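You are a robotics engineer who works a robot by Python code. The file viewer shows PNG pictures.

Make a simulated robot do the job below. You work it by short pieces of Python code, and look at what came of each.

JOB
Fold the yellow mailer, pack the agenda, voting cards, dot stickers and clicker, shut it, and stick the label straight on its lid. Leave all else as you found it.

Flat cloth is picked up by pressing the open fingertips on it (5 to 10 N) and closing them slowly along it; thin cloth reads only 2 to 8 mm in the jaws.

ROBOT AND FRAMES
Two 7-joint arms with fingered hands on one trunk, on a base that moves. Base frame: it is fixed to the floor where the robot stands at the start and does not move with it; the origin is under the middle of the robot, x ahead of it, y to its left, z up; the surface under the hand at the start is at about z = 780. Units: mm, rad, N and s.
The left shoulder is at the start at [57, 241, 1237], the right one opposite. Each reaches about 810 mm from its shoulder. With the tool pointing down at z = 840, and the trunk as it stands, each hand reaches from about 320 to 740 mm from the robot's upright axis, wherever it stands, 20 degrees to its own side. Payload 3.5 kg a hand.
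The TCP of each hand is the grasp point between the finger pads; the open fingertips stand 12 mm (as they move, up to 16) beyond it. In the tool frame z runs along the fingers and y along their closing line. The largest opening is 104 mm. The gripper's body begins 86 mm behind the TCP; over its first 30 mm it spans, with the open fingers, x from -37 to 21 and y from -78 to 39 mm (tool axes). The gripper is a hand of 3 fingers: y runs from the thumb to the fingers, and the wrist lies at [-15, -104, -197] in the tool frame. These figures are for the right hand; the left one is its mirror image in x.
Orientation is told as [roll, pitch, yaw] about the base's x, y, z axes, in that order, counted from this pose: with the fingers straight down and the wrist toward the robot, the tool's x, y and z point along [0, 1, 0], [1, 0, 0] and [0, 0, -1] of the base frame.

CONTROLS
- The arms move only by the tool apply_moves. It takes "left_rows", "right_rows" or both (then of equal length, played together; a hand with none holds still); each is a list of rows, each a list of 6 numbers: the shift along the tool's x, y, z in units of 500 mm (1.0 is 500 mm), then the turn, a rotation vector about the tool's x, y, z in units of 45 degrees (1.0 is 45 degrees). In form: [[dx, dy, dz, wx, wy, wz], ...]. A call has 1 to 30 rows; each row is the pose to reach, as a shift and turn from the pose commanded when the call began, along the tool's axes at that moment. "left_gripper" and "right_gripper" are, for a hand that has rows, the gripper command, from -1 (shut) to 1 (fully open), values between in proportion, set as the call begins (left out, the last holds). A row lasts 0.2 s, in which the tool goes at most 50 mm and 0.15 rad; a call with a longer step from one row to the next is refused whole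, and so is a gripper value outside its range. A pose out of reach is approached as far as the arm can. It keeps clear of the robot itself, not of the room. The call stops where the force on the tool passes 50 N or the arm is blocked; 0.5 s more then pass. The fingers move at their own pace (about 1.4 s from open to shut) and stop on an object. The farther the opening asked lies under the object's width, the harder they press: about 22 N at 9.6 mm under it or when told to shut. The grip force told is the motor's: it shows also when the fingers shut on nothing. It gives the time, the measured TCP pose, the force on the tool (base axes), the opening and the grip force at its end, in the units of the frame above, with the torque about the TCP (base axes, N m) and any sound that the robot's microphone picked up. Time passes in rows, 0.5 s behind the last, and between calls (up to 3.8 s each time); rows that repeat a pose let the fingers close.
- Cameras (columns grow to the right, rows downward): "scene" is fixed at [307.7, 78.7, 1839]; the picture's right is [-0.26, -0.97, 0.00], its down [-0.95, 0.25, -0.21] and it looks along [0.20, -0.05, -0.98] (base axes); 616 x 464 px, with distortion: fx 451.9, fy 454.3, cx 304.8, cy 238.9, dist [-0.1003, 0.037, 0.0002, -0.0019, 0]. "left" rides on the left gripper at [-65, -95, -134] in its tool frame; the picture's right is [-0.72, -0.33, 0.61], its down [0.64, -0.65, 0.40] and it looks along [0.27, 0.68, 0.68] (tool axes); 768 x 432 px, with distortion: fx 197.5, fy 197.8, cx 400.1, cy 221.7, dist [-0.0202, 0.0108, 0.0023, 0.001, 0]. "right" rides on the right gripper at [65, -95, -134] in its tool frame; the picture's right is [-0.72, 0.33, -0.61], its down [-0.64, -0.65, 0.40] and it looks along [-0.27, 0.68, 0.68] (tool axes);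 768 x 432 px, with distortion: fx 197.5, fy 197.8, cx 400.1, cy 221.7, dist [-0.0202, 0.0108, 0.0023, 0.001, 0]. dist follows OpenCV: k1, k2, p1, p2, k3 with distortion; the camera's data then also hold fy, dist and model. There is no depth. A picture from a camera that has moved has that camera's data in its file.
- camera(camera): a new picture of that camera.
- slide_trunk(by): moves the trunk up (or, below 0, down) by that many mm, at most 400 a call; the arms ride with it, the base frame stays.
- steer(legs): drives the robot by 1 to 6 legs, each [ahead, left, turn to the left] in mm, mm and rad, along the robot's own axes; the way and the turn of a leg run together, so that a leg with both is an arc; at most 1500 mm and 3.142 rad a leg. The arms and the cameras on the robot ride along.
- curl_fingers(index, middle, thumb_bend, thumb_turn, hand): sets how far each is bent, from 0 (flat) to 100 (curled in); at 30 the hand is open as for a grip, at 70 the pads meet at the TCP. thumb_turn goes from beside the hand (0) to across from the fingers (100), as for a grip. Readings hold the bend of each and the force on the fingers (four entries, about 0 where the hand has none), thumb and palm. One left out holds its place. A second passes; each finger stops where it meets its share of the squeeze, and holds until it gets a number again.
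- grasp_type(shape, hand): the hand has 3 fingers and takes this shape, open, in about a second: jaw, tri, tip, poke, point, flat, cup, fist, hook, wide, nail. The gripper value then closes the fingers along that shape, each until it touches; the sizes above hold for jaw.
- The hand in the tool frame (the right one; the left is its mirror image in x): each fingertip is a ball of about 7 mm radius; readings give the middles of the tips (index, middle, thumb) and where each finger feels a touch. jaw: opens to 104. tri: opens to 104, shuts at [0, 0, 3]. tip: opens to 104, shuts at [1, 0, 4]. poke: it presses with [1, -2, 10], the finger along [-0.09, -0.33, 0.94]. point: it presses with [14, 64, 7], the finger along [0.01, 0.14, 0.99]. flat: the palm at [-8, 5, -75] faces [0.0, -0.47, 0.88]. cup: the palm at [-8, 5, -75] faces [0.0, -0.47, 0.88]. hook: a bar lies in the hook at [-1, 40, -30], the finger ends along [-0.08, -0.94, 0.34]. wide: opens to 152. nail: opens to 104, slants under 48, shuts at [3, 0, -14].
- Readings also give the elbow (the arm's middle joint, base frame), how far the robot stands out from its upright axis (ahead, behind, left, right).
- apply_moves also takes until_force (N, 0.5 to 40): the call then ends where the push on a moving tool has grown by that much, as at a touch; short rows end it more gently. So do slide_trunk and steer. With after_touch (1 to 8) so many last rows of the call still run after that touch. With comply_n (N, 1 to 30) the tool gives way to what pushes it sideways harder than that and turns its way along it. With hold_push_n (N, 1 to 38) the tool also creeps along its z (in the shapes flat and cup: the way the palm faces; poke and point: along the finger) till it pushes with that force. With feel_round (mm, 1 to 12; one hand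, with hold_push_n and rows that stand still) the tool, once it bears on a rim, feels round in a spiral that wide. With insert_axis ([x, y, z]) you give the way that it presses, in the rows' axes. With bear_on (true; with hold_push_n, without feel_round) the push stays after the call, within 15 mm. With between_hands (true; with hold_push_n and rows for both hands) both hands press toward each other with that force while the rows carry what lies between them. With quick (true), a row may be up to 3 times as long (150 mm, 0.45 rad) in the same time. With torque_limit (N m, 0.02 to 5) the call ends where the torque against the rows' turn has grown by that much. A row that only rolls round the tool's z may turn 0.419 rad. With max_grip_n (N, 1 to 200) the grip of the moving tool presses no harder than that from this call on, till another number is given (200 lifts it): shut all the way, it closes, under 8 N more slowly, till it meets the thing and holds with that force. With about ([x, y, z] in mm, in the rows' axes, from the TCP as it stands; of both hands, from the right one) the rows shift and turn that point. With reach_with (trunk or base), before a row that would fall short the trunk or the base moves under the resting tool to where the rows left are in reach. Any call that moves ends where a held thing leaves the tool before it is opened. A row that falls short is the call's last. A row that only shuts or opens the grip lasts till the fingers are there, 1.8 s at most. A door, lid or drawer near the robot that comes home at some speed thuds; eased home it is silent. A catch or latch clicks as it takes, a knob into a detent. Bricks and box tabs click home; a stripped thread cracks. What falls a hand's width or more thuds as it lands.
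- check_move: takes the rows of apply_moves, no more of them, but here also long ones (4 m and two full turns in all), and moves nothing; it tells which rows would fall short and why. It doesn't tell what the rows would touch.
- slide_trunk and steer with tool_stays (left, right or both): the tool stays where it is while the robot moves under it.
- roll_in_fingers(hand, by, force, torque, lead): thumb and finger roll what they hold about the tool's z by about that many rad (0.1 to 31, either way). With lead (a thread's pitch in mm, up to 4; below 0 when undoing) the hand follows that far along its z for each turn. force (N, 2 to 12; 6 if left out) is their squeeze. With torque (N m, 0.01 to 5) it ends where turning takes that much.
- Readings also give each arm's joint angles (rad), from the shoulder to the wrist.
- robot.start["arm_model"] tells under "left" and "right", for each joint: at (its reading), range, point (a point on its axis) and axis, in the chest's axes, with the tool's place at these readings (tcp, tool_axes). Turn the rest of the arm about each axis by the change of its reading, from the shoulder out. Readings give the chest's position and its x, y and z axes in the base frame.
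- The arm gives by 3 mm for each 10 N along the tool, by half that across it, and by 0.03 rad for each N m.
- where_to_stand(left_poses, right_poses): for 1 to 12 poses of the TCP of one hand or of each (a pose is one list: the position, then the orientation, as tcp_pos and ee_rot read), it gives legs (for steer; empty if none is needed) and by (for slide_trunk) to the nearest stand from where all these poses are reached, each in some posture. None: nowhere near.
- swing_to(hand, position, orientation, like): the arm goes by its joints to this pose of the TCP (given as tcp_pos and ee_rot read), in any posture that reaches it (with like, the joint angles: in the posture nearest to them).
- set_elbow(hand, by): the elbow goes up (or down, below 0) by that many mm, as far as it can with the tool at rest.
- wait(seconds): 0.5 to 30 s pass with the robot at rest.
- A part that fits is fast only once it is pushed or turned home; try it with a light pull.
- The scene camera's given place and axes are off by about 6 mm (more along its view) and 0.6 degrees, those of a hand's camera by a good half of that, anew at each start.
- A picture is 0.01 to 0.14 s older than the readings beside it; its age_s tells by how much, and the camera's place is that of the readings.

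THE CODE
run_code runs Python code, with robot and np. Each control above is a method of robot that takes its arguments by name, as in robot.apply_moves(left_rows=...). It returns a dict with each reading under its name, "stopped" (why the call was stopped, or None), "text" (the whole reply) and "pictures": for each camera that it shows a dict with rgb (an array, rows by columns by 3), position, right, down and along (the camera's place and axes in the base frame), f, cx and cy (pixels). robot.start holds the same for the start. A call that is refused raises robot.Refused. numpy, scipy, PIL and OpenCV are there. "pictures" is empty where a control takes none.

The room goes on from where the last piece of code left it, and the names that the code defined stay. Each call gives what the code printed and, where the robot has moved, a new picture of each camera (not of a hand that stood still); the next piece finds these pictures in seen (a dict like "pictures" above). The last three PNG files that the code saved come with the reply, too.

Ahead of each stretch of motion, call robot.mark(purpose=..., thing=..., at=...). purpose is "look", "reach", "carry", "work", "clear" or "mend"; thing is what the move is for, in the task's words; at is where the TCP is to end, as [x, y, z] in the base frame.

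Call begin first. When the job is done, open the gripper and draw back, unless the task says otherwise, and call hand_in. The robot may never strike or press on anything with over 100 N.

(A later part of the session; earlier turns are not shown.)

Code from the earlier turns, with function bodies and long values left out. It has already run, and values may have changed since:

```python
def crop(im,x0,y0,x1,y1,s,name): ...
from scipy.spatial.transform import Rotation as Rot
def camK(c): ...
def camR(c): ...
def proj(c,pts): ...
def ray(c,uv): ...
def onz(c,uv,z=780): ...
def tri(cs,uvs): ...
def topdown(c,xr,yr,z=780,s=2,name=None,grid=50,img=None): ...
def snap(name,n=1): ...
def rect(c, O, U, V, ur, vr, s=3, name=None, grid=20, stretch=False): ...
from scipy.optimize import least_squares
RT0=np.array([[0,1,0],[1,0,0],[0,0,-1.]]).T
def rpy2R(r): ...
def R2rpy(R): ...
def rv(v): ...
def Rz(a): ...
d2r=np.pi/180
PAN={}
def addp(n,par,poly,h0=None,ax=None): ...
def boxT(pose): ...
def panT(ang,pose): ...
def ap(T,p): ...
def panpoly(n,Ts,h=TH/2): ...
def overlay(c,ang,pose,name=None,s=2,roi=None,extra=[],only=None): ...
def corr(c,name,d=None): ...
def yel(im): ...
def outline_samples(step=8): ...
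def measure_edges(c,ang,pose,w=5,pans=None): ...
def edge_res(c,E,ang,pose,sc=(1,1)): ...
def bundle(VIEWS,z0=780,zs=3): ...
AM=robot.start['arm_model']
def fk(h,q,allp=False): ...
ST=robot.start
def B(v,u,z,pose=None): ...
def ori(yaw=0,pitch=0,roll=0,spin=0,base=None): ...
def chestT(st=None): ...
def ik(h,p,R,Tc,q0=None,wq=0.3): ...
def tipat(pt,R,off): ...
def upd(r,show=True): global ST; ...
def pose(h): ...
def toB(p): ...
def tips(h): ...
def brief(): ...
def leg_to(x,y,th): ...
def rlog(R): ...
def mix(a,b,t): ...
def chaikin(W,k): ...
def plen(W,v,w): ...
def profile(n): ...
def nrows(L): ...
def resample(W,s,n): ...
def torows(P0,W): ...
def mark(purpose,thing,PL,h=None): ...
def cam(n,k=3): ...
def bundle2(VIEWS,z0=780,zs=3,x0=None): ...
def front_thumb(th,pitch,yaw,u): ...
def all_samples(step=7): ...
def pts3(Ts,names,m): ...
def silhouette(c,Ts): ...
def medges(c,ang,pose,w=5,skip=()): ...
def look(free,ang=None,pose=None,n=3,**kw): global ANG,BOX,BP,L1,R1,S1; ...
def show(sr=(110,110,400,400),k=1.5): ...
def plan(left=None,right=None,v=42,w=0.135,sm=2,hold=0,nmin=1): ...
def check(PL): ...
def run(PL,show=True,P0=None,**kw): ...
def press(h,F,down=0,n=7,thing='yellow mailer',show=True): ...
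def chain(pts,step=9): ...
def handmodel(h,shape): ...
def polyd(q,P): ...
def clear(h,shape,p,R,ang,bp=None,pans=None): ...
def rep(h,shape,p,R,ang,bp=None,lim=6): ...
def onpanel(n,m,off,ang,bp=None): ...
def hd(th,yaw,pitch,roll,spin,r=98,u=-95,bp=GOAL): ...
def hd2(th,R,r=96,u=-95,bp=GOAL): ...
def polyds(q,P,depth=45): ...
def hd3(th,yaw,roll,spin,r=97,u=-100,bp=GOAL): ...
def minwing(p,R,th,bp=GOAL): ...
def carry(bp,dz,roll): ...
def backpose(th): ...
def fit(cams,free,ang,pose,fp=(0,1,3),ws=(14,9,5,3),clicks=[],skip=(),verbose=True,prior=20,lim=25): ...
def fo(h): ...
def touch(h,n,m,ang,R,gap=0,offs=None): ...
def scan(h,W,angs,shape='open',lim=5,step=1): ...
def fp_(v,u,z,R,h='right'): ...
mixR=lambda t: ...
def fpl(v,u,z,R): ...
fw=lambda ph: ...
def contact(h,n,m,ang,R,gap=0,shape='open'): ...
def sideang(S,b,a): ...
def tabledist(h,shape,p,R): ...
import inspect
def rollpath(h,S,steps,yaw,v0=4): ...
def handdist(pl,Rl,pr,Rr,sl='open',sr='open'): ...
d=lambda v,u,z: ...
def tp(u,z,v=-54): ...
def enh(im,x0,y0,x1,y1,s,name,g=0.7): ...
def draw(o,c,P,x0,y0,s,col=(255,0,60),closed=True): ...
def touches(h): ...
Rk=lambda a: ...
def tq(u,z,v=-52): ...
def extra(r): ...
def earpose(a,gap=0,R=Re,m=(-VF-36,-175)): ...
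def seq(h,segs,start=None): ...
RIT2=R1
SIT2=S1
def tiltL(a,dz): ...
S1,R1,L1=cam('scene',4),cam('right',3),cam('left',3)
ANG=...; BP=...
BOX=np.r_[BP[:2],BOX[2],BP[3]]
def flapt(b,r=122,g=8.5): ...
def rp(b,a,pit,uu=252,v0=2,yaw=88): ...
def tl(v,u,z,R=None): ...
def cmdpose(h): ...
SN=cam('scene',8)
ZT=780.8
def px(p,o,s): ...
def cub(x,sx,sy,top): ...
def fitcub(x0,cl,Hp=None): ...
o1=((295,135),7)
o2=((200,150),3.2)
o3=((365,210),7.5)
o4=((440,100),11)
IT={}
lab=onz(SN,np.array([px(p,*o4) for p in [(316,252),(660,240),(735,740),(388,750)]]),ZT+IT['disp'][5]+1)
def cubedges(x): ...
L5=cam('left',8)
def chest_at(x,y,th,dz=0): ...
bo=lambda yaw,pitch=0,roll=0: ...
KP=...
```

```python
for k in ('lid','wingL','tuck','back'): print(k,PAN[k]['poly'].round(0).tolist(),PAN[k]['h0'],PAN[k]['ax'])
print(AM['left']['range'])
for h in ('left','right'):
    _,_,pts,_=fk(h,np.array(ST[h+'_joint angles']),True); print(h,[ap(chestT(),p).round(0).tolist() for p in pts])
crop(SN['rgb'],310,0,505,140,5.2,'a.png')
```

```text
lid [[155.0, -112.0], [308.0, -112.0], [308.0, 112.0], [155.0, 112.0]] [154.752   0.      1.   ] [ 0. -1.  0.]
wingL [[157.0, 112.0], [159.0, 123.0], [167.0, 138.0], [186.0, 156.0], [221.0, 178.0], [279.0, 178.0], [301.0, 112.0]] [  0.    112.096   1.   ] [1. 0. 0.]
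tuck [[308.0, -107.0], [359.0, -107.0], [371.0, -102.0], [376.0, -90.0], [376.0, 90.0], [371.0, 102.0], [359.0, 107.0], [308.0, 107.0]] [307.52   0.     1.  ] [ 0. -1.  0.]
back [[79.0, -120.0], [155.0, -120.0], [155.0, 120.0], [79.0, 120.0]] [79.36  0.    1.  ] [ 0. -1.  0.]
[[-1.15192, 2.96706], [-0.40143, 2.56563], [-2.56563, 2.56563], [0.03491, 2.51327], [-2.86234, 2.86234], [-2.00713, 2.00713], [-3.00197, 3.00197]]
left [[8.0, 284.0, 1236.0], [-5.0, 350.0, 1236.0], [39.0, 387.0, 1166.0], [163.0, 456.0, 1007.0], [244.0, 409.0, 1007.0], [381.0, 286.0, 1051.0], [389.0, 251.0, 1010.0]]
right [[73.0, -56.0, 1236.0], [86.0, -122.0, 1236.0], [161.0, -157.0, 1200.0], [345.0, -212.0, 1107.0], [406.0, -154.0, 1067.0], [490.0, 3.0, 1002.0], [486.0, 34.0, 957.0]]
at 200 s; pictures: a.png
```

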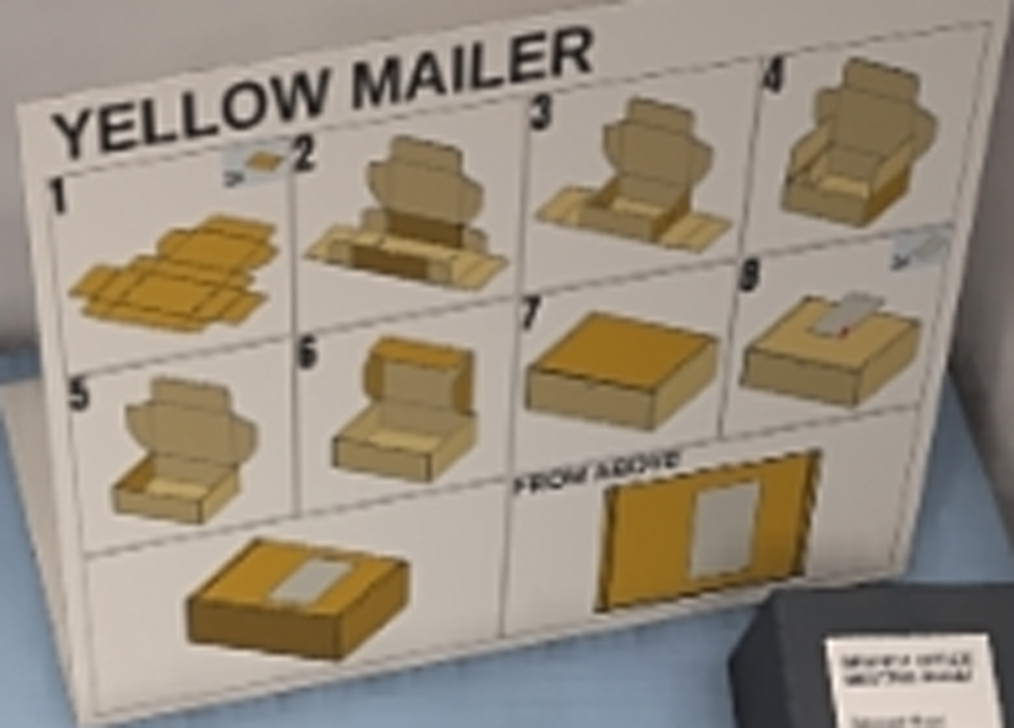

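```python
A2={**ANG,'front':86,'back':85.5,'lid':-2,'feL':90,'beL':90,'feR':90,'beR':90,**sideang('L',90,180),**sideang('R',90,180),'tuck':0}
HV=154.752
def wingJ(h,phi,lid,box,roll=20,pit=0,s=112,dd=48,spin=0):
    S='L' if h=='left' else 'R'; sg=1 if h=='left' else -1
    an={**A2,'lid':lid,'wingL':phi,'wingR':phi}; T=panT(an,box)['wing'+S]
    p=ap(T,[HV+s,sg*(112+dd),1.0]); y=-T[:3,2]; z=-T[:3,0]; x=np.cross(y,z); R=np.c_[x,y,z]
    out=sg*T[:3,1]
    R=rv(np.cross(z,-out)*roll*d2r)@R
    R=rv(T[:3,0]*spin*sg*d2r)@R
    R=R@rv(np.array([-1,0,0])*pit*d2r)
    return p-R@[0,0,3.5],R,an
def ikrep(h,poses,Tc,q0):
    out=[]
    for p,R in poses:
        q,e,el,wr=ik(h,p,R,Tc,q0); q0=q; out.append((e,q,el))
    return out
for box,st in [(np.array([497,192,ZT,0.16]),(35,60,0.194,0)),(np.array([470,192,ZT,0.16]),(60,115,0.16,0)),(np.array([470,192,ZT,0.16]),(60,115,0.16,100))]:
    Tc=chest_at(*st); print('stand',st)
    seqs=[(0,-2,0),(30,-2,0),(60,0,-10),(95,3,-20),(95,30,-20),(95,58,-20)]
    P={h:[wingJ(h,f,l,box,pit=pt)[:2] for f,l,pt in seqs] for h in ('left','right')}
    res={h:ikrep(h,P[h],Tc,[0.8,0.4,-0.6,1.6,0.3,-1.3,0.3]) for h in P}
    for i,s in enumerate(seqs): print(' ',s,handdist(*P['left'][i],*P['right'][i],'shut','shut'),*[f"{h[0]} {res[h][i][0]:.0f} {res[h][i][1].round(2)}" for h in res])
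```

```text
stand (35, 60, 0.194, 0)
  (0, -2, 0) (249.2, np.str_('cam'), np.str_('cam')) l 0 [ 0.89  0.58 -0.56  1.58  0.88 -1.36  0.62] r 0 [ 0.94  0.48 -0.73  1.65  0.74 -1.38  0.89]
  (30, -2, 0) (136.2, np.str_('cam'), np.str_('cam')) l 0 [ 0.98  0.67 -0.88  1.85  0.6  -1.54  1.44] r 0 [ 1.18  0.54 -1.17  1.83  0.6  -1.61  1.75]
  (60, 0, -10) (88.1, np.str_('cam'), np.str_('cam')) l 0 [ 1.4   0.68 -1.42  1.86  0.85 -1.64  2.22] r 0 [ 1.49  0.44 -1.54  1.77  0.92 -1.71  2.45]
  (95, 3, -20) (55.9, np.str_('wrist'), np.str_('wrist')) l 0 [ 1.49  0.54 -1.54  1.81  1.02 -1.77  2.91] r 3 [ 1.34  0.26 -1.35  1.65  0.89 -1.96  2.95]
  (95, 30, -20) (55.9, np.str_('wrist'), np.str_('wrist')) l 0 [ 0.54  0.46 -0.94  2.2  -0.18 -1.89  2.62] r 0 [ 0.26 -0.1  -0.74  2.01 -0.75 -1.78  2.24]
  (95, 58, -20) (55.9, np.str_('wrist'), np.str_('wrist')) l 0 [-0.19  0.15 -0.56  1.99 -1.17 -0.95  2.79] r 0 [-0.05  0.02 -0.82  1.8  -1.31 -1.23  2.89]
stand (60, 115, 0.16, 0)
  (0, -2, 0) (249.2, np.str_('cam'), np.str_('cam')) l 0 [ 0.79  0.71 -0.65  1.92  0.84 -1.39  0.91] r 0 [ 0.77  0.6  -0.61  1.92  0.77 -1.45  0.89]
  (30, -2, 0) (136.2, np.str_('cam'), np.str_('cam')) l 0 [ 1.11  0.78 -1.15  2.12  0.64 -1.61  1.8 ] r 0 [ 1.05  0.68 -1.08  2.1   0.58 -1.68  1.76]
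  (60, 0, -10) (88.1, np.str_('cam'), np.str_('cam')) l 0 [ 1.47  0.67 -1.55  2.1   0.9  -1.75  2.52] r 0 [ 1.51  0.59 -1.6   2.06  0.93 -1.74  2.57]
  (95, 3, -20) (55.9, np.str_('wrist'), np.str_('wrist')) l 20 [ 1.28  0.53 -1.32  2.    0.93 -1.96  2.95] r 24 [ 1.29  0.46 -1.33  1.95  0.93 -1.96  2.95]
  (95, 30, -20) (55.9, np.str_('wrist'), np.str_('wrist')) l 0 [ 0.   -0.01 -0.67  2.32 -0.8  -1.72  2.1 ] r 0 [ 0.03 -0.05 -0.73  2.27 -0.84 -1.73  2.13]
  (95, 58, -20) (55.9, np.str_('wrist'), np.str_('wrist')) l 0 [-0.31  0.16 -0.73  2.03 -1.37 -1.11  2.91] r 0 [-0.26  0.13 -0.8   1.99 -1.38 -1.16  2.92]
stand (60, 115, 0.16, 100)
  (0, -2, 0) (249.2, np.str_('cam'), np.str_('cam')) l 0 [ 0.59  0.63 -0.64  1.78  0.69 -1.17  0.8 ] r 0 [ 0.61  0.57 -0.66  1.77  0.65 -1.2   0.82]
  (30, -2, 0) (136.2, np.str_('cam'), np.str_('cam')) l 0 [ 0.55  0.55 -0.75  1.98  0.23 -1.52  1.46] r 0 [ 0.57  0.49 -0.78  1.96  0.2  -1.55  1.47]
  (60, 0, -10) (88.1, np.str_('cam'), np.str_('cam')) l 0 [ 0.64  0.45 -0.87  1.97  0.2  -1.86  1.98] r 0 [ 0.45  0.18 -0.62  1.93 -0.12 -1.88  1.66]
  (95, 3, -20) (55.9, np.str_('wrist'), np.str_('wrist')) l 0 [ 0.3  -0.17 -0.41  1.89 -0.53 -1.96  1.89] r 0 [ 0.32 -0.2  -0.45  1.84 -0.55 -1.96  1.93]
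  (95, 30, -20) (55.9, np.str_('wrist'), np.str_('wrist')) l 0 [-0.14  0.01 -0.59  2.06 -0.81 -1.37  2.31] r 0 [-0.11 -0.02 -0.65  2.01 -0.84 -1.4   2.34]
  (95, 58, -20) (55.9, np.str_('wrist'), np.str_('wrist')) l 27 [-0.44 -0.19 -0.34  1.77 -1.57 -0.6   2.95] r 28 [-0.41 -0.18 -0.41  1.74 -1.57 -0.68  2.95]
at 200 s; pictures: none, as the robot has not moved
```

```python
for roll in (40,52):
  for box,st in [(np.array([497,192,ZT,0.16]),(35,60,0.194,0)),(np.array([480,192,ZT,0.16]),(40,115,0.16,0))]:
    Tc=chest_at(*st); print('roll',roll,'stand',st)
    seqs=[(0,-2,8),(30,-2,0),(60,0,-10),(95,3,-20),(95,28,-20),(95,52,-20)]
    P={h:[wingJ(h,f,l,box,roll=roll,pit=pt,s=109,dd=49)[:2] for f,l,pt in seqs] for h in ('left','right')}
    res={h:ikrep(h,P[h],Tc,[0.8,0.4,-0.6,1.6,0.3,-1.3,0.3]) for h in P}
    for i,s in enumerate(seqs): print(' ',s,handdist(*P['left'][i],*P['right'][i],'shut','shut')[0],*[f"{h[0]} {res[h][i][0]:.0f} {res[h][i][1].round(2)} {res[h][i][2].round(0)}" for h in res])
```

```text
roll 40 stand (35, 60, 0.194, 0)
  (0, -2, 8) 299.4 l 0 [ 0.61  0.55 -0.28  1.63  0.98 -1.12  0.59] [ 168.  486. 1022.] r 0 [ 0.61  0.46 -0.42  1.77  0.72 -1.12  0.88] [ 317. -254. 1009.]
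  (30, -2, 0) 235.6 l 0 [ 0.58  0.63 -0.45  1.95  0.53 -1.28  1.37] [ 151.  498. 1025.] r 0 [ 0.61  0.41 -0.57  1.99  0.27 -1.45  1.52] [ 314. -239. 1002.]
  (60, 0, -10) 150.2 l 0 [ 0.59  0.51 -0.57  2.09  0.2  -1.65  1.86] [ 169.  467. 1008.] r 0 [ 0.53  0.12 -0.57  2.03 -0.17 -1.78  1.75] [ 288. -157.  973.]
  (95, 3, -20) 44.5 l 0 [ 0.42 -0.06 -0.42  2.03 -0.52 -1.84  1.89] [169. 300. 959.] r 0 [ 0.47 -0.22 -0.6   1.86 -0.68 -1.9   2.07] [247. -61. 973.]
  (95, 28, -20) 44.5 l 0 [-0.03  0.06 -0.53  2.15 -0.84 -1.24  2.3 ] [ 32. 311. 934.] r 0 [ 0.09 -0.07 -0.77  1.96 -1.05 -1.43  2.47] [ 147. -120.  937.]
  (95, 52, -20) 44.5 l 21 [-0.32 -0.15 -0.3   1.92 -1.57 -0.54  2.95] [-37. 238. 954.] r 28 [-0.14 -0.09 -0.68  1.76 -1.57 -1.03  2.95] [  80. -129.  941.]
roll 40 stand (40, 115, 0.16, 0)
  (0, -2, 8) 299.4 l 0 [ 0.5   0.55 -0.29  1.86  0.84 -1.14  0.78] [ 162.  531. 1006.] r 0 [ 0.52  0.53 -0.32  1.86  0.82 -1.15  0.8 ] [ 288. -234. 1005.]
  (30, -2, 0) 235.6 l 0 [ 0.5   0.56 -0.46  2.12  0.38 -1.41  1.47] [ 160.  530. 1004.] r 0 [ 0.53  0.55 -0.51  2.11  0.37 -1.42  1.5 ] [ 288. -235. 1005.]
  (60, 0, -10) 150.2 l 0 [ 0.43  0.25 -0.48  2.2  -0.08 -1.78  1.69] [169. 441. 964.] r 0 [ 0.44  0.21 -0.51  2.18 -0.11 -1.79  1.7 ] [ 265. -143.  964.]
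  (95, 3, -20) 44.5 l 0 [ 0.33 -0.17 -0.51  2.09 -0.7  -1.88  1.9 ] [160. 312. 954.] r 0 [ 0.34 -0.19 -0.54  2.06 -0.71 -1.88  1.93] [216. -29. 957.]
  (95, 28, -20) 44.5 l 0 [-0.08  0.02 -0.68  2.16 -1.02 -1.32  2.39] [ 30. 345. 935.] r 0 [-0.06  0.   -0.71  2.13 -1.04 -1.34  2.4 ] [ 106. -100.  935.]
  (95, 52, -20) 44.5 l 28 [-0.32 -0.03 -0.56  1.94 -1.57 -0.87  2.95] [-34. 324. 951.] r 28 [-0.29 -0.02 -0.6   1.91 -1.57 -0.91  2.95] [  41. -103.  949.]
roll 52 stand (35, 60, 0.194, 0)
  (0, -2, 8) 301.4 l 0 [ 0.54  0.52 -0.18  1.57  1.15 -1.04  0.52] [ 156.  478. 1010.] r 0 [ 0.52  0.44 -0.32  1.73  0.87 -0.98  0.83] [ 296. -256.  994.]
  (30, -2, 0) 286.6 l 0 [ 0.38  0.5  -0.22  1.96  0.54 -1.12  1.25] [119. 465. 987.] r 0 [ 0.42  0.37 -0.42  2.03  0.24 -1.22  1.49] [ 269. -238.  973.]
  (60, 0, -10) 184.3 l 0 [ 0.31  0.32 -0.32  2.15  0.01 -1.4   1.68] [116. 408. 959.] r 0 [ 0.36  0.13 -0.53  2.11 -0.28 -1.51  1.81] [ 242. -169.  952.]
  (95, 3, -20) 39.2 l 0 [ 0.28 -0.02 -0.47  2.09 -0.63 -1.6   2.02] [127. 305. 944.] r 0 [ 0.35 -0.16 -0.67  1.91 -0.81 -1.71  2.2 ] [219. -81. 956.]
  (95, 28, -20) 39.2 l 0 [-0.11  0.08 -0.53  2.05 -1.11 -1.    2.59] [  8. 309. 936.] r 0 [ 0.05 -0.02 -0.81  1.86 -1.27 -1.3   2.74] [ 139. -136.  935.]
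  (95, 52, -20) 39.2 l 59 [-0.31 -0.13 -0.29  1.94 -1.57 -0.52  2.95] [-35. 245. 952.] r 64 [-0.06  0.   -0.78  1.76 -1.57 -1.14  2.95] [ 105. -150.  935.]
roll 52 stand (40, 115, 0.16, 0)
  (0, -2, 8) 301.4 l 0 [ 0.42  0.54 -0.21  1.8   1.02 -1.    0.73] [143. 528. 996.] r 0 [ 0.42  0.5  -0.22  1.81  0.98 -1.02  0.74] [ 268. -232.  991.]
  (30, -2, 0) 286.6 l 0 [ 0.29  0.47 -0.27  2.14  0.38 -1.19  1.4 ] [118. 503. 974.] r 0 [ 0.31  0.44 -0.3   2.13  0.35 -1.21  1.4 ] [ 237. -219.  971.]
  (60, 0, -10) 184.3 l 0 [ 0.23  0.22 -0.4   2.27 -0.17 -1.49  1.71] [115. 426. 945.] r 0 [ 0.24  0.2  -0.43  2.25 -0.2  -1.5   1.72] [ 211. -148.  945.]
  (95, 3, -20) 39.2 l 0 [ 0.2  -0.1  -0.59  2.13 -0.79 -1.66  2.06] [120. 326. 941.] r 0 [ 0.22 -0.11 -0.62  2.1  -0.81 -1.66  2.08] [184. -54. 943.]
  (95, 28, -20) 39.2 l 0 [-0.13  0.07 -0.7   2.05 -1.26 -1.17  2.69] [ 14. 358. 937.] r 0 [-0.1   0.06 -0.74  2.02 -1.27 -1.19  2.7 ] [  95. -117.  936.]
  (95, 52, -20) 39.2 l 65 [-0.23  0.07 -0.66  1.93 -1.57 -1.    2.95] [-17. 354. 943.] r 65 [-0.2   0.08 -0.71  1.9  -1.57 -1.05  2.95] [  68. -127.  941.]
at 200 s; pictures: none, as the robot has not moved
```

```python
rg=np.array(AM['left']['range'])
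def marg(q): return float(np.minimum(q-rg[:,0],rg[:,1]-q).min())
box=np.array([480,192,ZT,0.16]); res=[]
for dist in (450,500,540):
  for dz in (-50,0,50):
    for roll in (20,32):
      for lag in (0,12):
        c=box[:2]-dist*np.array([np.cos(.16),np.sin(.16)]); Tc=chest_at(c[0],c[1],0.16,dz)
        seqs=[(0,-2,8,0),(45,-2,-4,0.3),(95,3,-20,1),(95,28,-20,1),(95,52,-20,1)]
        P=[wingJ('left',f,l,box,roll=roll,pit=pt,s=109,dd=49,spin=-lag*k)[:2] for f,l,pt,k in seqs]
        o=ikrep('left',P,Tc,[0.8,0.4,-0.6,1.6,0.3,-1.3,0.3])
        res.append((min(marg(q) for e,q,el in o),max(e for e,q,el in o),dist,dz,roll,lag,[round(marg(q),2) for e,q,el in o]))
for x in sorted(res,key=lambda x:-x[0])[:12]: print(x)
print(wingJ('left',95,3,box,spin=-12)[1].round(2),wingJ('left',95,3,box,spin=0)[1].round(2))
```

```text
(0.1864705318387181, np.float64(0.022891391685732596), 540, 0, 20, 12, [0.78, 0.36, 0.19, 0.28, 0.51])
(0.1663341517478294, np.float64(0.017214137869059707), 540, 50, 20, 12, [0.8, 0.43, 0.17, 0.47, 0.39])
(0.16285247613768394, np.float64(0.042560028486743846), 500, 0, 20, 12, [0.72, 0.32, 0.21, 0.16, 0.48])
(0.15122657843934983, np.float64(0.042002946643637386), 540, 0, 20, 0, [0.78, 0.35, 0.2, 0.15, 0.37])
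(0.14406761285856828, np.float64(0.03619085819961913), 500, -50, 32, 12, [0.73, 0.36, 0.14, 0.22, 0.36])
(0.13481372079549026, np.float64(0.03919659027348309), 450, 50, 20, 12, [0.69, 0.29, 0.13, 0.24, 0.29])
(0.13329091245104263, np.float64(0.01528712939665478), 540, 0, 32, 12, [0.86, 0.48, 0.13, 0.52, 0.19])
(0.12887304256147747, np.float64(0.024281244303215647), 540, -50, 32, 12, [0.79, 0.45, 0.13, 0.35, 0.39])
(0.1172011899221852, np.float64(0.03298389203418527), 540, -50, 20, 12, [0.69, 0.38, 0.29, 0.12, 0.49])
(0.11427498341465903, np.float64(0.029321742028915264), 500, 50, 20, 12, [0.83, 0.33, 0.11, 0.36, 0.36])
(0.07171096643259256, np.float64(0.030046781860839873), 450, -50, 32, 12, [0.59, 0.34, 0.07, 0.16, 0.31])
(0.06973629559057581, np.float64(0.01791881512095343), 540, 50, 20, 0, [0.8, 0.39, 0.07, 0.4, 0.24])
[[-0.95 -0.04  0.32]
 [-0.04  1.    0.01]
 [-0.32 -0.   -0.95]] [[-0.92 -0.24  0.31]
 [-0.23  0.97  0.08]
 [-0.32  0.   -0.95]]
at 200 s; pictures: none, as the robot has not moved
```

```python
NB=np.array([496,196,ZT,0.18])
pr,Rr=pose('right'); pc,Rc=cmdpose('right'); pl,Rl=pose('left')
M=boxT(NB)@np.linalg.inv(boxT(BOX+np.r_[d(0,-2.5,0)[:2],0,0]))
pr2=ap(M,pr)+[0,0,0.5]; Rr2=M[:3,:3]@Rr
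pw_,Rw,_=wingJ('left',0,-2,NB,roll=20,pit=8,s=109,dd=49); ppark=pw_-80*Rw[:,2]
WL=[(pl+d(0,0,22),ori(-86,-1)),(B(-60,10,135),ori(-70,0)),(B(-40,130,215),ori(-35,4)),(B(40,190,275),Rw),(ppark,Rw)]
PLl=seq('left',[(WL,40,0.135,2)]); n=len(PLl)
def lerp(a,b,t): return a[0]+(b[0]-a[0])*t, a[1]@rv(t*Rot.from_matrix(a[1].T@b[1]).as_rotvec())
ss=lambda t: (lambda x: x*x*(3-2*x))(float(np.clip(t,0,1)))
PLr=[lerp((pc,Rc),(pr2,Rr2),ss((i-2)/(n-4))) for i in range(n)]
PL={'left':PLl,'right':PLr}; print(check(PL),toB(ppark).round(0))
for i,(p,R) in enumerate(PLl):
    bx=BOX+(NB-BOX)*ss((i-2)/(n-4)); print(i,toB(p).round(0),rep('left','open',p,R,A2,bx,15),handdist(p,R,*PLr[i],'open','shut')[0])
for dz in (0,-40,-55):
    for y in (84,-96): print(dz,y,*[np.round(x,2) for x in ik('right',np.array([612,-240,792.]),bo(y),chest_at(*ST['robot x, y, heading'],dz),[0.6,0.4,-0.6,1.3,1.0 if y>0 else -1,-0.5,-0.5 if y>0 else 2])[:2]])
```

```text
17 rows; every row is in reach [135. 146. 263.]
0 [-59. -51.  80.] {'front/thumb': 12.8, 'feR/index': 2.0, 'feR/middle': 3.2, 'sideR/index': 4.9, 'sideR/middle': 6.1, 'stripR/index': -2.0, 'stripR/middle': -0.6, 'inR/index': -2.0, 'inR/middle': -0.8} 12.9
1 [-59. -41. 108.] {} 10.9
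2 [-59. -11. 125.] {} 30.9
3 [-57.  16. 141.] {} 62.5
4 [-54.  43. 157.] {} 94.6
5 [-50.  68. 174.] {} 129.9
6 [-45.  92. 190.] {} 165.9
7 [-38. 113. 205.] {} 199.3
8 [-28. 131. 219.] {} 230.0
9 [-16. 145. 231.] {} 258.0
10 [ -3. 157. 242.] {} 283.9
11 [ 11. 168. 253.] {} 307.8
12 [ 30. 176. 262.] {} 329.5
13 [ 61. 176. 269.] {} 340.8
14 [ 97. 164. 268.] {} 327.0
15 [123. 152. 265.] {} 315.0
16 [135. 146. 263.] {} 309.8
0 84 [ 1.09  0.58 -0.56  0.2   1.47 -1.31 -1.96] 29.3
0 -96 [ 0.99  0.18  0.06  0.46 -0.57 -1.47  1.77] 0.01
-40 84 [ 1.17  0.6  -0.56  0.2   1.44 -1.4  -1.92] 19.23
-40 -96 [ 0.94  0.11  0.28  0.74 -0.78 -1.59  1.59] 0.0
-55 84 [ 1.19  0.6  -0.53  0.2   1.39 -1.44 -1.9 ] 15.9
-55 -96 [ 0.94  0.08  0.34  0.8  -0.84 -1.61  1.53] 0.0
at 200 s; pictures: scene
```

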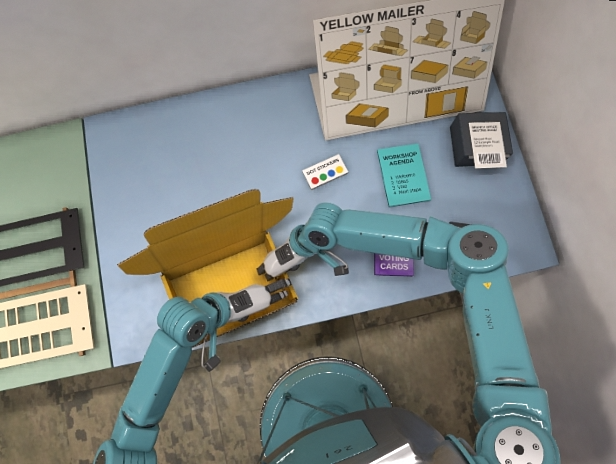

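```python
import inspect
np.set_printoptions(precision=2,suppress=True,linewidth=200)
for h in PL:
    print(h,'cmd',cmdpose(h)[0],'pose',pose(h)[0])
    for p,R in PL[h]: print('  ',p,toB(p))
print(check(PL))
S1=cam('scene',4)
show_=overlay(S1,A2,BOX,'a.png',3,(120,80,420,330))
print(A2)
```

```text
left cmd [392.93 176.97 843.53] pose [395.9 170.  862.5]
   [394.16 174.08 860.5 ] [-59.49 -50.85  79.72]
   [393.18 184.29 889.14] [-58.86 -40.62 108.35]
   [388.16 213.38 905.89] [-59.24 -11.1  125.1 ]
   [385.71 240.9  921.64] [-57.34  16.46 140.85]
   [384.7  267.38 937.98] [-54.18  42.78 157.2 ]
   [384.53 293.26 954.69] [-50.27  68.36 173.9 ]
   [385.92 317.73 971.01] [-45.06  92.31 190.22]
   [389.97 339.61 986.11] [-37.62 113.28 205.33]
   [396.83 358.45 999.75] [-27.88 130.81 218.96]
   [ 406.02  374.53 1012.  ] [-16.29 145.24 231.21]
   [ 416.8   388.58 1023.21] [ -3.44 157.42 242.42]
   [ 428.99  400.95 1033.56] [ 10.55 167.72 252.77]
   [ 446.83  411.73 1043.24] [ 29.86 175.57 262.45]
   [ 477.57  417.02 1050.  ] [ 61.05 175.97 269.21]
   [ 515.09  410.56 1048.58] [ 97.09 163.69 267.8 ]
   [ 542.6   402.82 1045.3 ] [123.05 151.72 264.52]
   [ 555.44  399.21 1043.78] [135.16 146.14 262.99]
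right cmd [462.43  99.   798.3 ] pose [464.   97.8 800.3]
   [462.43  99.   798.3 ] [  -3.86 -135.73   17.52]
   [462.43  99.   798.3 ] [  -3.86 -135.73   17.52]
   [462.43  99.   798.3 ] [  -3.86 -135.73   17.52]
   [463.36  98.39 798.34] [  -3.04 -136.48   17.56]
   [465.95  96.71 798.46] [  -0.75 -138.55   17.68]
   [469.9   94.14 798.64] [   2.74 -141.7    17.86]
   [474.9   90.88 798.87] [   7.17 -145.7    18.08]
   [480.65  87.14 799.13] [  12.27 -150.3    18.35]
   [486.86  83.1  799.41] [  17.76 -155.27   18.63]
   [493.22  78.96 799.7 ] [  23.39 -160.35   18.92]
   [499.42  74.92 799.99] [  28.89 -165.32   19.2 ]
   [505.18  71.18 800.25] [  33.98 -169.92   19.46]
   [510.18  67.92 800.48] [  38.41 -173.92   19.69]
   [514.13  65.36 800.66] [  41.9  -177.07   19.87]
   [516.71  63.67 800.77] [  44.19 -179.14   19.99]
   [517.64  63.07 800.82] [  45.02 -179.89   20.03]
   [517.64  63.07 800.82] [  45.02 -179.89   20.03]
17 rows; every row is in reach
{'front': 86, 'feL': 90, 'feR': 90, 'back': 85.5, 'lid': -2, 'beR': 90, 'sideR': 90, 'inR': 90, 'wingR': 0, 'tuck': 0, 'beL': 90, 'sideL': 90, 'stripL': 90, 'inL': 90, 'stripR': 90}
at 200 s; pictures: scene, a.png
```

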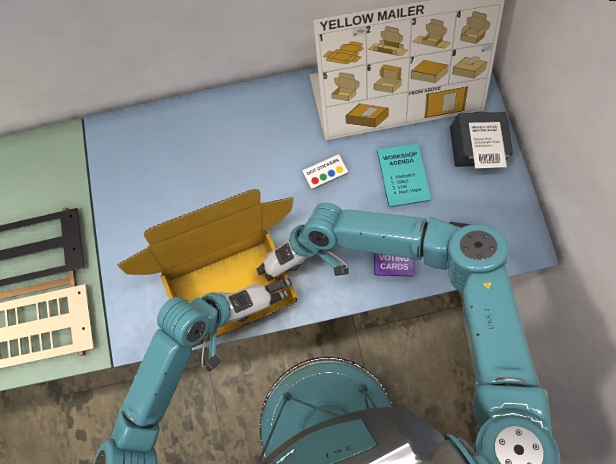

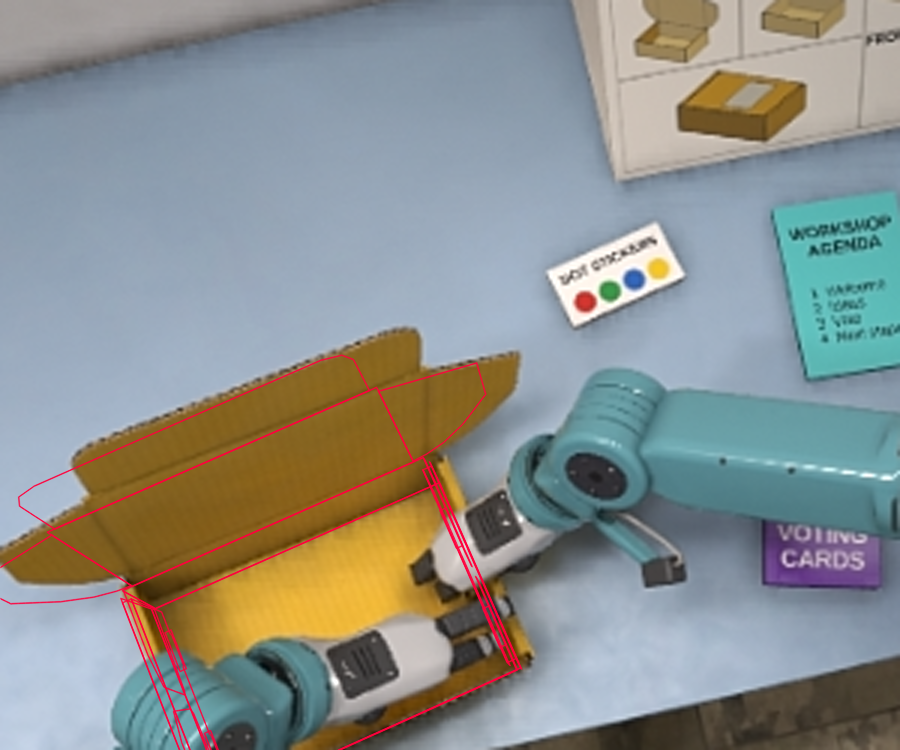

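```python
mark('carry','yellow mailer',PL,'right')
r=run(PL)
SK=('feL','feR','beL','beR','inL','inR','stripL','stripR')
look(['lid','wingL','wingR','tuck'],A2,NB,skip=SK)
overlay(S1,ANG,BOX,'a.png',3,(120,80,420,330));
print(toB(pose('right')[0]))
```

```text
t 203.8 stopped: None {}
  l box [135.6 146.8 263.4] rot [-0.35 -0.01  0.23] F [-0.1, -0.3, -0.3] T [0.0, 0.05, 0.02] open 98.0 grip 0.0 ff [0.0, 0.0, 0.0, 0.0, 0.1, 0.0] q [ 0.98  0.45 -0.45  1.58  0.71 -1.46  0.64]
  r box [  46.4 -179.3   20. ] rot [0.01 0.04 1.71] F [-1.4, 0.8, 1.9] T [0.05, 0.07, 0.06] open 12.8 grip 22.0 ff [12.9, 4.9, 0.0, 0.0, 17.5, 0.0] q [ 1.16  0.52 -1.48  1.1   1.85 -0.93 -1.2 ]
n [174, 124, 139] med 0.48 pose [490.59 197.6  780.8    0.22   0.     0.  ] {'lid': (-0.0, 0.2), 'wingL': (1.6, 0.5), 'wingR': (1.5, 0.3), 'tuck': (0.0, 0.6)}
[  -1.84 -136.66   20.  ]
at 204 s; pictures: scene, right, left, a.png
```

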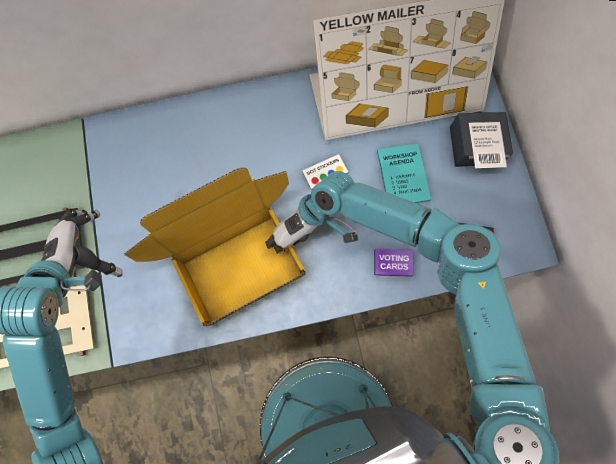

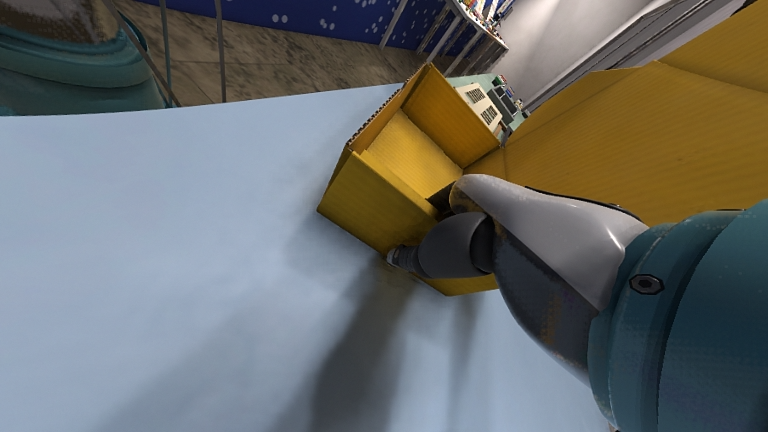

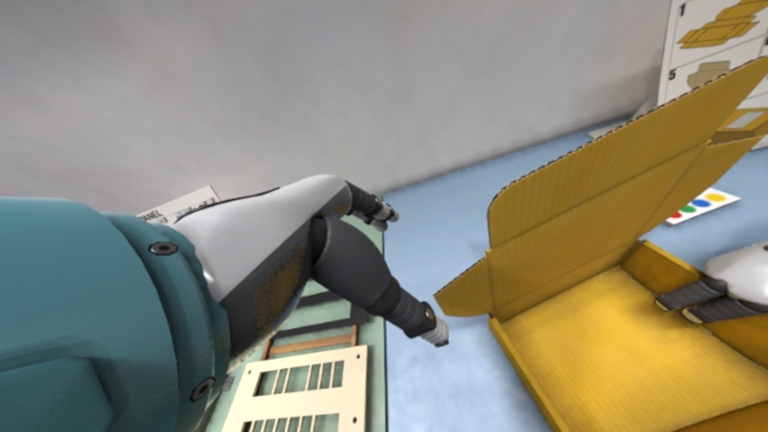

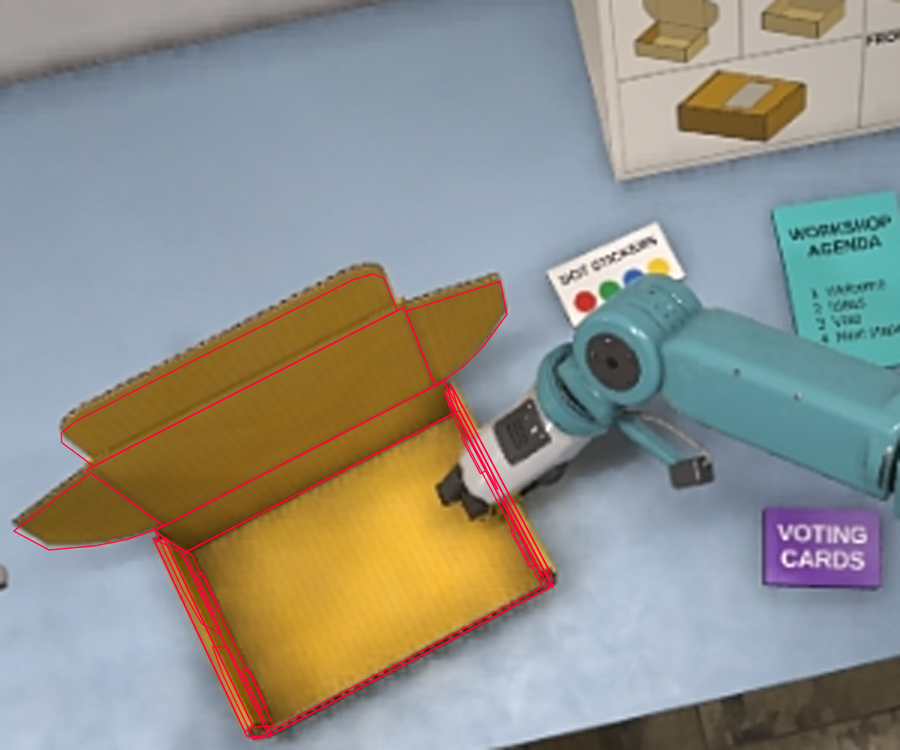

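```python
a6,p6=fit([S1,R1,L1],['lid','wingL','wingR','tuck','front','back'],ANG,BOX,fp=(0,1,2,3,4,5),skip=SK)
overlay(S1,a6,p6,'a.png',3,(120,80,420,330));
overlay(L1,a6,p6,'b.png',2,(380,40,768,432));
overlay(R1,a6,p6,'c.png',2,(280,20,768,332));
print(IT)
```

```text
n [186, 117, 139] med 0.32 pose [491.12 198.04 779.96   0.22   0.    -0.02] {'lid': (-1.7, 0.4), 'wingL': (0.9, 0.5), 'wingR': (0.9, 0.4), 'tuck': (0.4, 0.5), 'front': (85.7, 0.3), 'back': (85.8, 0.3)}
{'stickers': array([670.32, -55.65,   0.2 ,  52.55,  98.05,   8.05]), 'agenda': array([ 612.18, -239.83,   -0.11,  144.57,  103.05,    9.8 ]), 'cards': array([ 413.75, -150.28,   -0.3 ,   58.75,   87.7 ,   13.72]), 'clicker': array([ 435.23, -354.11,   -0.4 ,   28.03,  107.14,   12.12]), 'disp': array([ 640.47, -441.24,   -0.21,  106.62,  116.44,   73.03])}
at 204 s; pictures: a.png, b.png, c.png
```

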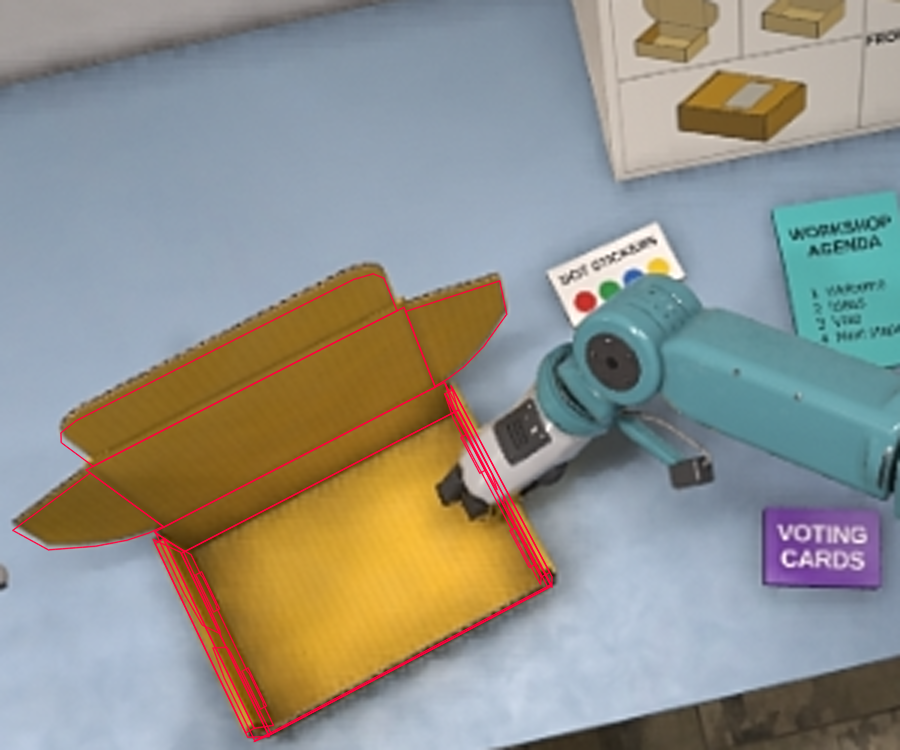

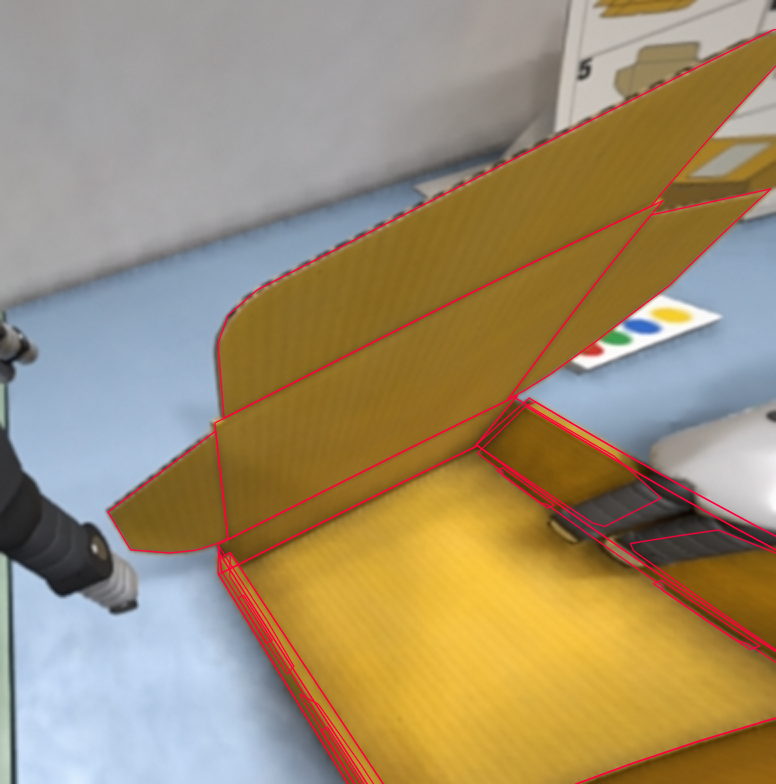

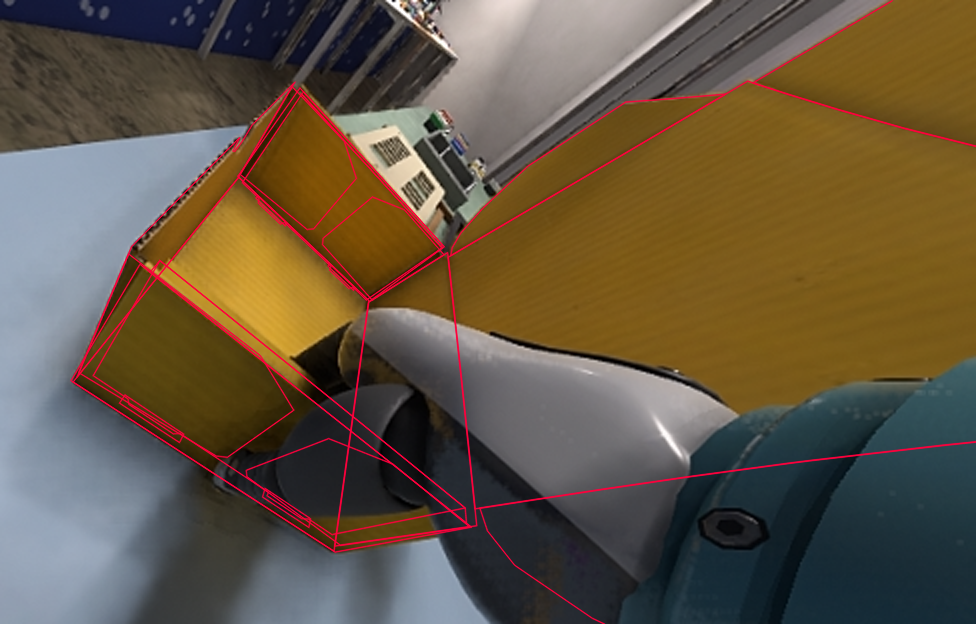

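```python
print(ST['text'])
def rpy(R): return [float(x) for x in Rot.from_matrix(R@RT0.T).as_euler('xyz')]
print(rpy(pose('right')[1]))
ag=IT['agenda']; pa=np.array([ag[0],ag[1],ZT+10]); Ra=bo(np.degrees(ag[2])+90)
print(robot.check_move(right_rows=torows(cmdpose('right'),[(pose('right')[0]+[0,0,100],pose('right')[1]),(pa+[0,0,100],Ra),(pa,Ra)]))['text'])
print(robot.where_to_stand(right_poses=[[*map(float,pa),*rpy(Ra)],[*map(float,pa+[0,0,60]),*rpy(Ra)]])['text'])
```

```text
t: 203.8
left_tcp_pos: [555.8, 399.9, 1044.2]
left_ee_rot: [-0.348, -0.011, 0.229]
left_contact_force: [-0.1, -0.3, -0.3]
left_ft_torque: [0.0, 0.05, 0.02]
left_opening: 98.0
left_grasp_force: 0.0
left_shape: jaw
left_bend: [31.0, 30.0, 33.0, 97.0]
left_finger forces: [0.0, 0.0, 0.0, 0.0, 0.1, 0.0]
left_fingertips: [[-6.1, 57.6, 3.4], [10.9, 59.2, 3.6], [0.0, -59.3, 2.5]]
left_joint angles: [0.984, 0.447, -0.454, 1.583, 0.712, -1.461, 0.644]
left_elbow: [199.0, 511.9, 1078.5]
right_tcp_pos: [518.9, 63.9, 800.8]
right_ee_rot: [0.012, 0.037, 1.71]
right_contact_force: [-1.4, 0.8, 1.9]
right_ft_torque: [0.05, 0.07, 0.06]
right_opening: 12.8
right_grasp_force: 22.0
right_shape: jaw
right_bend: [56.0, 56.0, 70.0, 100.0]
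right_finger forces: [12.9, 4.9, 0.0, 0.0, 17.5, 0.0]
right_fingertips: [[5.0, 25.0, 4.6], [-11.2, 27.4, 2.1], [1.4, 6.6, 0.8]]
right_touch: [[5.4, 20.9, 3.9], [-11.2, 21.9, 1.9], [1.5, 12.4, 0.1]]
right_joint angles: [1.164, 0.52, -1.475, 1.098, 1.847, -0.927, -1.197]
right_elbow: [350.1, -198.7, 1102.8]
left joints allow a turn about the tool's z of: [1.571, -1.745]
right joints allow a turn about the tool's z of: [0.349, -0.524]
trunk travel left (down, up): [-333.0, 421.0]
robot x, y, heading: [-17.3, 101.7, 0.194]
stands out: [690.0, 240.0, 433.0, 432.0]
chest position: [23.5, 111.1, 1237.0]
chest axes: [[0.9767, 0.188, -0.1031], [-0.189, 0.982, -0.0001], [0.1013, 0.0196, 0.9947]]
[0.01200000000000001, 0.03699999999999992, 1.7100000000000002]
right hand would fall short: row 2, 3 (row 2: the arm is stretched; short by 13.0 mm and 0.017 rad; the last pose is in reach with the trunk moved by -200.0 mm; with reach_with the robot looks for a place from which the rows are in reach)
right fingertips at the last pose, as now bent (base frame): [[609.0, -216.0, 788.0], [625.0, -216.0, 790.0], [611.0, -234.0, 791.0]]
legs: [[75.0, 0.0, 0.0]]
by: -200.0
at 204 s; pictures: scene
```

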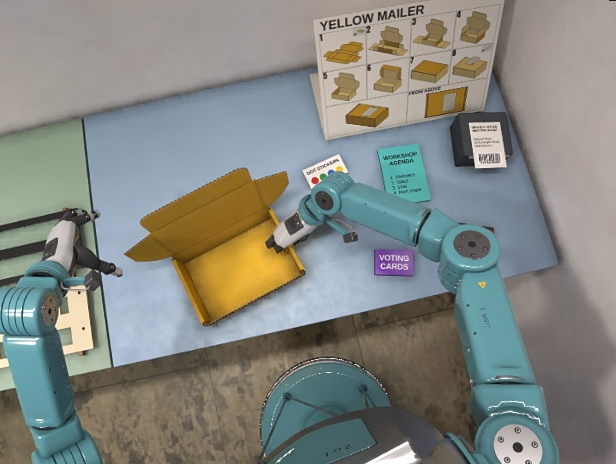

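```python
def chk(h,poses):
    t=robot.check_move(**{h+'_rows':torows(cmdpose(h),poses)})['text']
    return ' | '.join(l for l in t.split('\n') if 'fingertips at' not in l)
pr,Rr=pose('right')
ax=np.array([np.cos(ag[2]),np.sin(ag[2]),0])
for roll in (0,6,9,12):
  for off in (0,10,20):
    Ra=bo(np.degrees(ag[2])+90,0,-roll); p=pa-off*ax
    w=p+Ra@[-15,-104,-197]
    q,e,el,wr=ik('right',p,Ra,chestT(),ST['right_joint angles'])
    print(roll,off,w.round(0),round(e,1),q,chk('right',[(pr+[0,0,100],Rr),(p+[-20,30,60],Ra),(p+[0,0,20],Ra),(p,Ra)])[:150])
```

```text
0 0 [ 616. -345.  988.] 28.0 [ 1.15  0.62 -1.24  0.2   2.12 -1.25 -1.97] right hand would fall short: row 3, 4 (row 3: the arm is stretched; short by 43.0 mm and 0.0 rad; the last pose is in reach with the trunk moved by -2
0 10 [ 606. -344.  988.] 22.0 [ 1.14  0.63 -1.23  0.2   2.12 -1.27 -1.98] right hand would fall short: row 3, 4 (row 3: the arm is stretched; short by 31.0 mm and 0.0 rad; the last pose is in reach with the trunk moved by -1
0 20 [ 596. -343.  988.] 16.1 [ 1.13  0.63 -1.2   0.2   2.1  -1.29 -1.98] right hand would fall short: row 3, 4 (row 3: the arm is stretched; short by 20.0 mm and 0.0 rad; the last pose is in reach with the trunk moved by -1
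6 0 [ 596. -343.  988.] 15.7 [ 1.13  0.63 -1.14  0.2   2.08 -1.22 -2.05] right hand would fall short: row 3, 4 (row 3: the arm is stretched; short by 19.0 mm and 0.0 rad; the last pose is in reach with the trunk moved by -1
6 10 [ 586. -342.  988.] 9.8 [ 1.11  0.63 -1.09  0.2   2.04 -1.25 -2.05] right hand would fall short: row 3, 4 (row 3: the arm is stretched; short by 8.0 mm and 0.0 rad; the last pose is in reach with the trunk moved by -10
6 20 [ 576. -341.  988.] 3.9 [ 1.11  0.64 -1.12  0.2   2.08 -1.27 -2.06] right hand would fall short: row 4 (row 4: the arm is stretched; short by 14.0 mm and 0.0 rad; the last pose is in reach with the trunk moved by -100.
9 0 [ 585. -342.  988.] 9.8 [ 1.12  0.63 -1.14  0.2   2.1  -1.21 -2.09] right hand would fall short: row 3, 4 (row 3: the arm is stretched; short by 8.0 mm and 0.0 rad; the last pose is in reach with the trunk moved by -10
9 10 [ 575. -340.  988.] 3.9 [ 1.11  0.64 -1.09  0.2   2.07 -1.23 -2.09] right hand would fall short: row 4 (row 4: the arm is stretched; short by 11.0 mm and 0.0 rad; the last pose is in reach with the trunk moved by -100.
9 20 [ 565. -339.  988.] 0.0 [ 0.99  0.69 -0.77  0.4   1.78 -1.25 -1.99] every row is in reach
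12 0 [ 575. -340.  987.] 4.1 [ 1.1   0.63 -1.07  0.2   2.07 -1.2  -2.13] right hand would fall short: row 4 (row 4: the arm is stretched; short by 12.0 mm and 0.0 rad; the last pose is in reach with the trunk moved by -100.
12 10 [ 565. -339.  987.] 0.0 [ 0.98  0.69 -0.74  0.39  1.78 -1.21 -2.03] every row is in reach
12 20 [ 555. -338.  987.] 0.0 [ 0.89  0.77 -0.74  0.59  1.8  -1.17 -1.93] every row is in reach
at 204 s; pictures: scene
```

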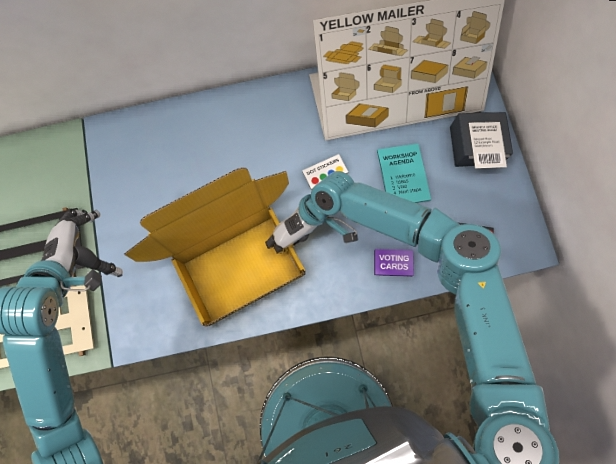

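```python
pl,Rl=pose('left')
for dz in (0,-50,-90): print(dz,rep('left','open',pl+[0,0,dz],Rl,ANG,BOX,40))
Ra=bo(np.degrees(ag[2])+90,0,-2); pa=np.array([ag[0],ag[1],ZT+10])-10*ax
for dz in (-70,-90,-100):
    q,e,el,wr=ik('right',pa,Ra,chest_at(*ST['robot x, y, heading'],dz),ST['right_joint angles']); print(dz,q,e,el)
pr,Rr=pose('right')
PL=plan(right=[(pr+[0,0,95],Rr),(pr+d(0,-90,110),Rr),(pa+[0,0,115],Ra)],sm=2)
print(check(PL))
for p,R in PL['right']: print(toB(p),rep('right','open',p,R,ANG,BOX,10))
```

```text
0 {}
-50 {'wingL/thumb': 35.0}
-90 {'wingL/thumb': 20.8}
-70 [ 1.24  0.65 -0.98  0.21  1.83 -1.44 -1.91] 1.0915071700707828 [ 352.45 -238.07 1072.85]
-90 [ 1.2   0.75 -0.95  0.44  1.83 -1.44 -1.78] 0.022871325038082976 [ 338.27 -265.55 1052.24]
-100 [ 1.2   0.78 -0.97  0.5   1.84 -1.44 -1.74] 0.01402847567824643 [ 334.28 -273.95 1045.08]
12 rows; every row is in reach
[  -1.84 -136.66   37.15] {}
[  -1.84 -136.66   69.53] {}
[  -1.84 -147.9   105.  ] {}
[  -1.84 -180.47  122.3 ] {}
[  -1.09 -218.31  126.43] {}
[   0.59 -256.34  127.91] {}
[   2.76 -294.38  127.97] {}
[   5.06 -332.41  127.64] {}
[   7.55 -370.42  126.79] {}
[  10.03 -408.44  125.94] {}
[  11.89 -436.94  125.3 ] {}
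[  12.76 -450.25  125.  ] {}
at 204 s; pictures: scene
```

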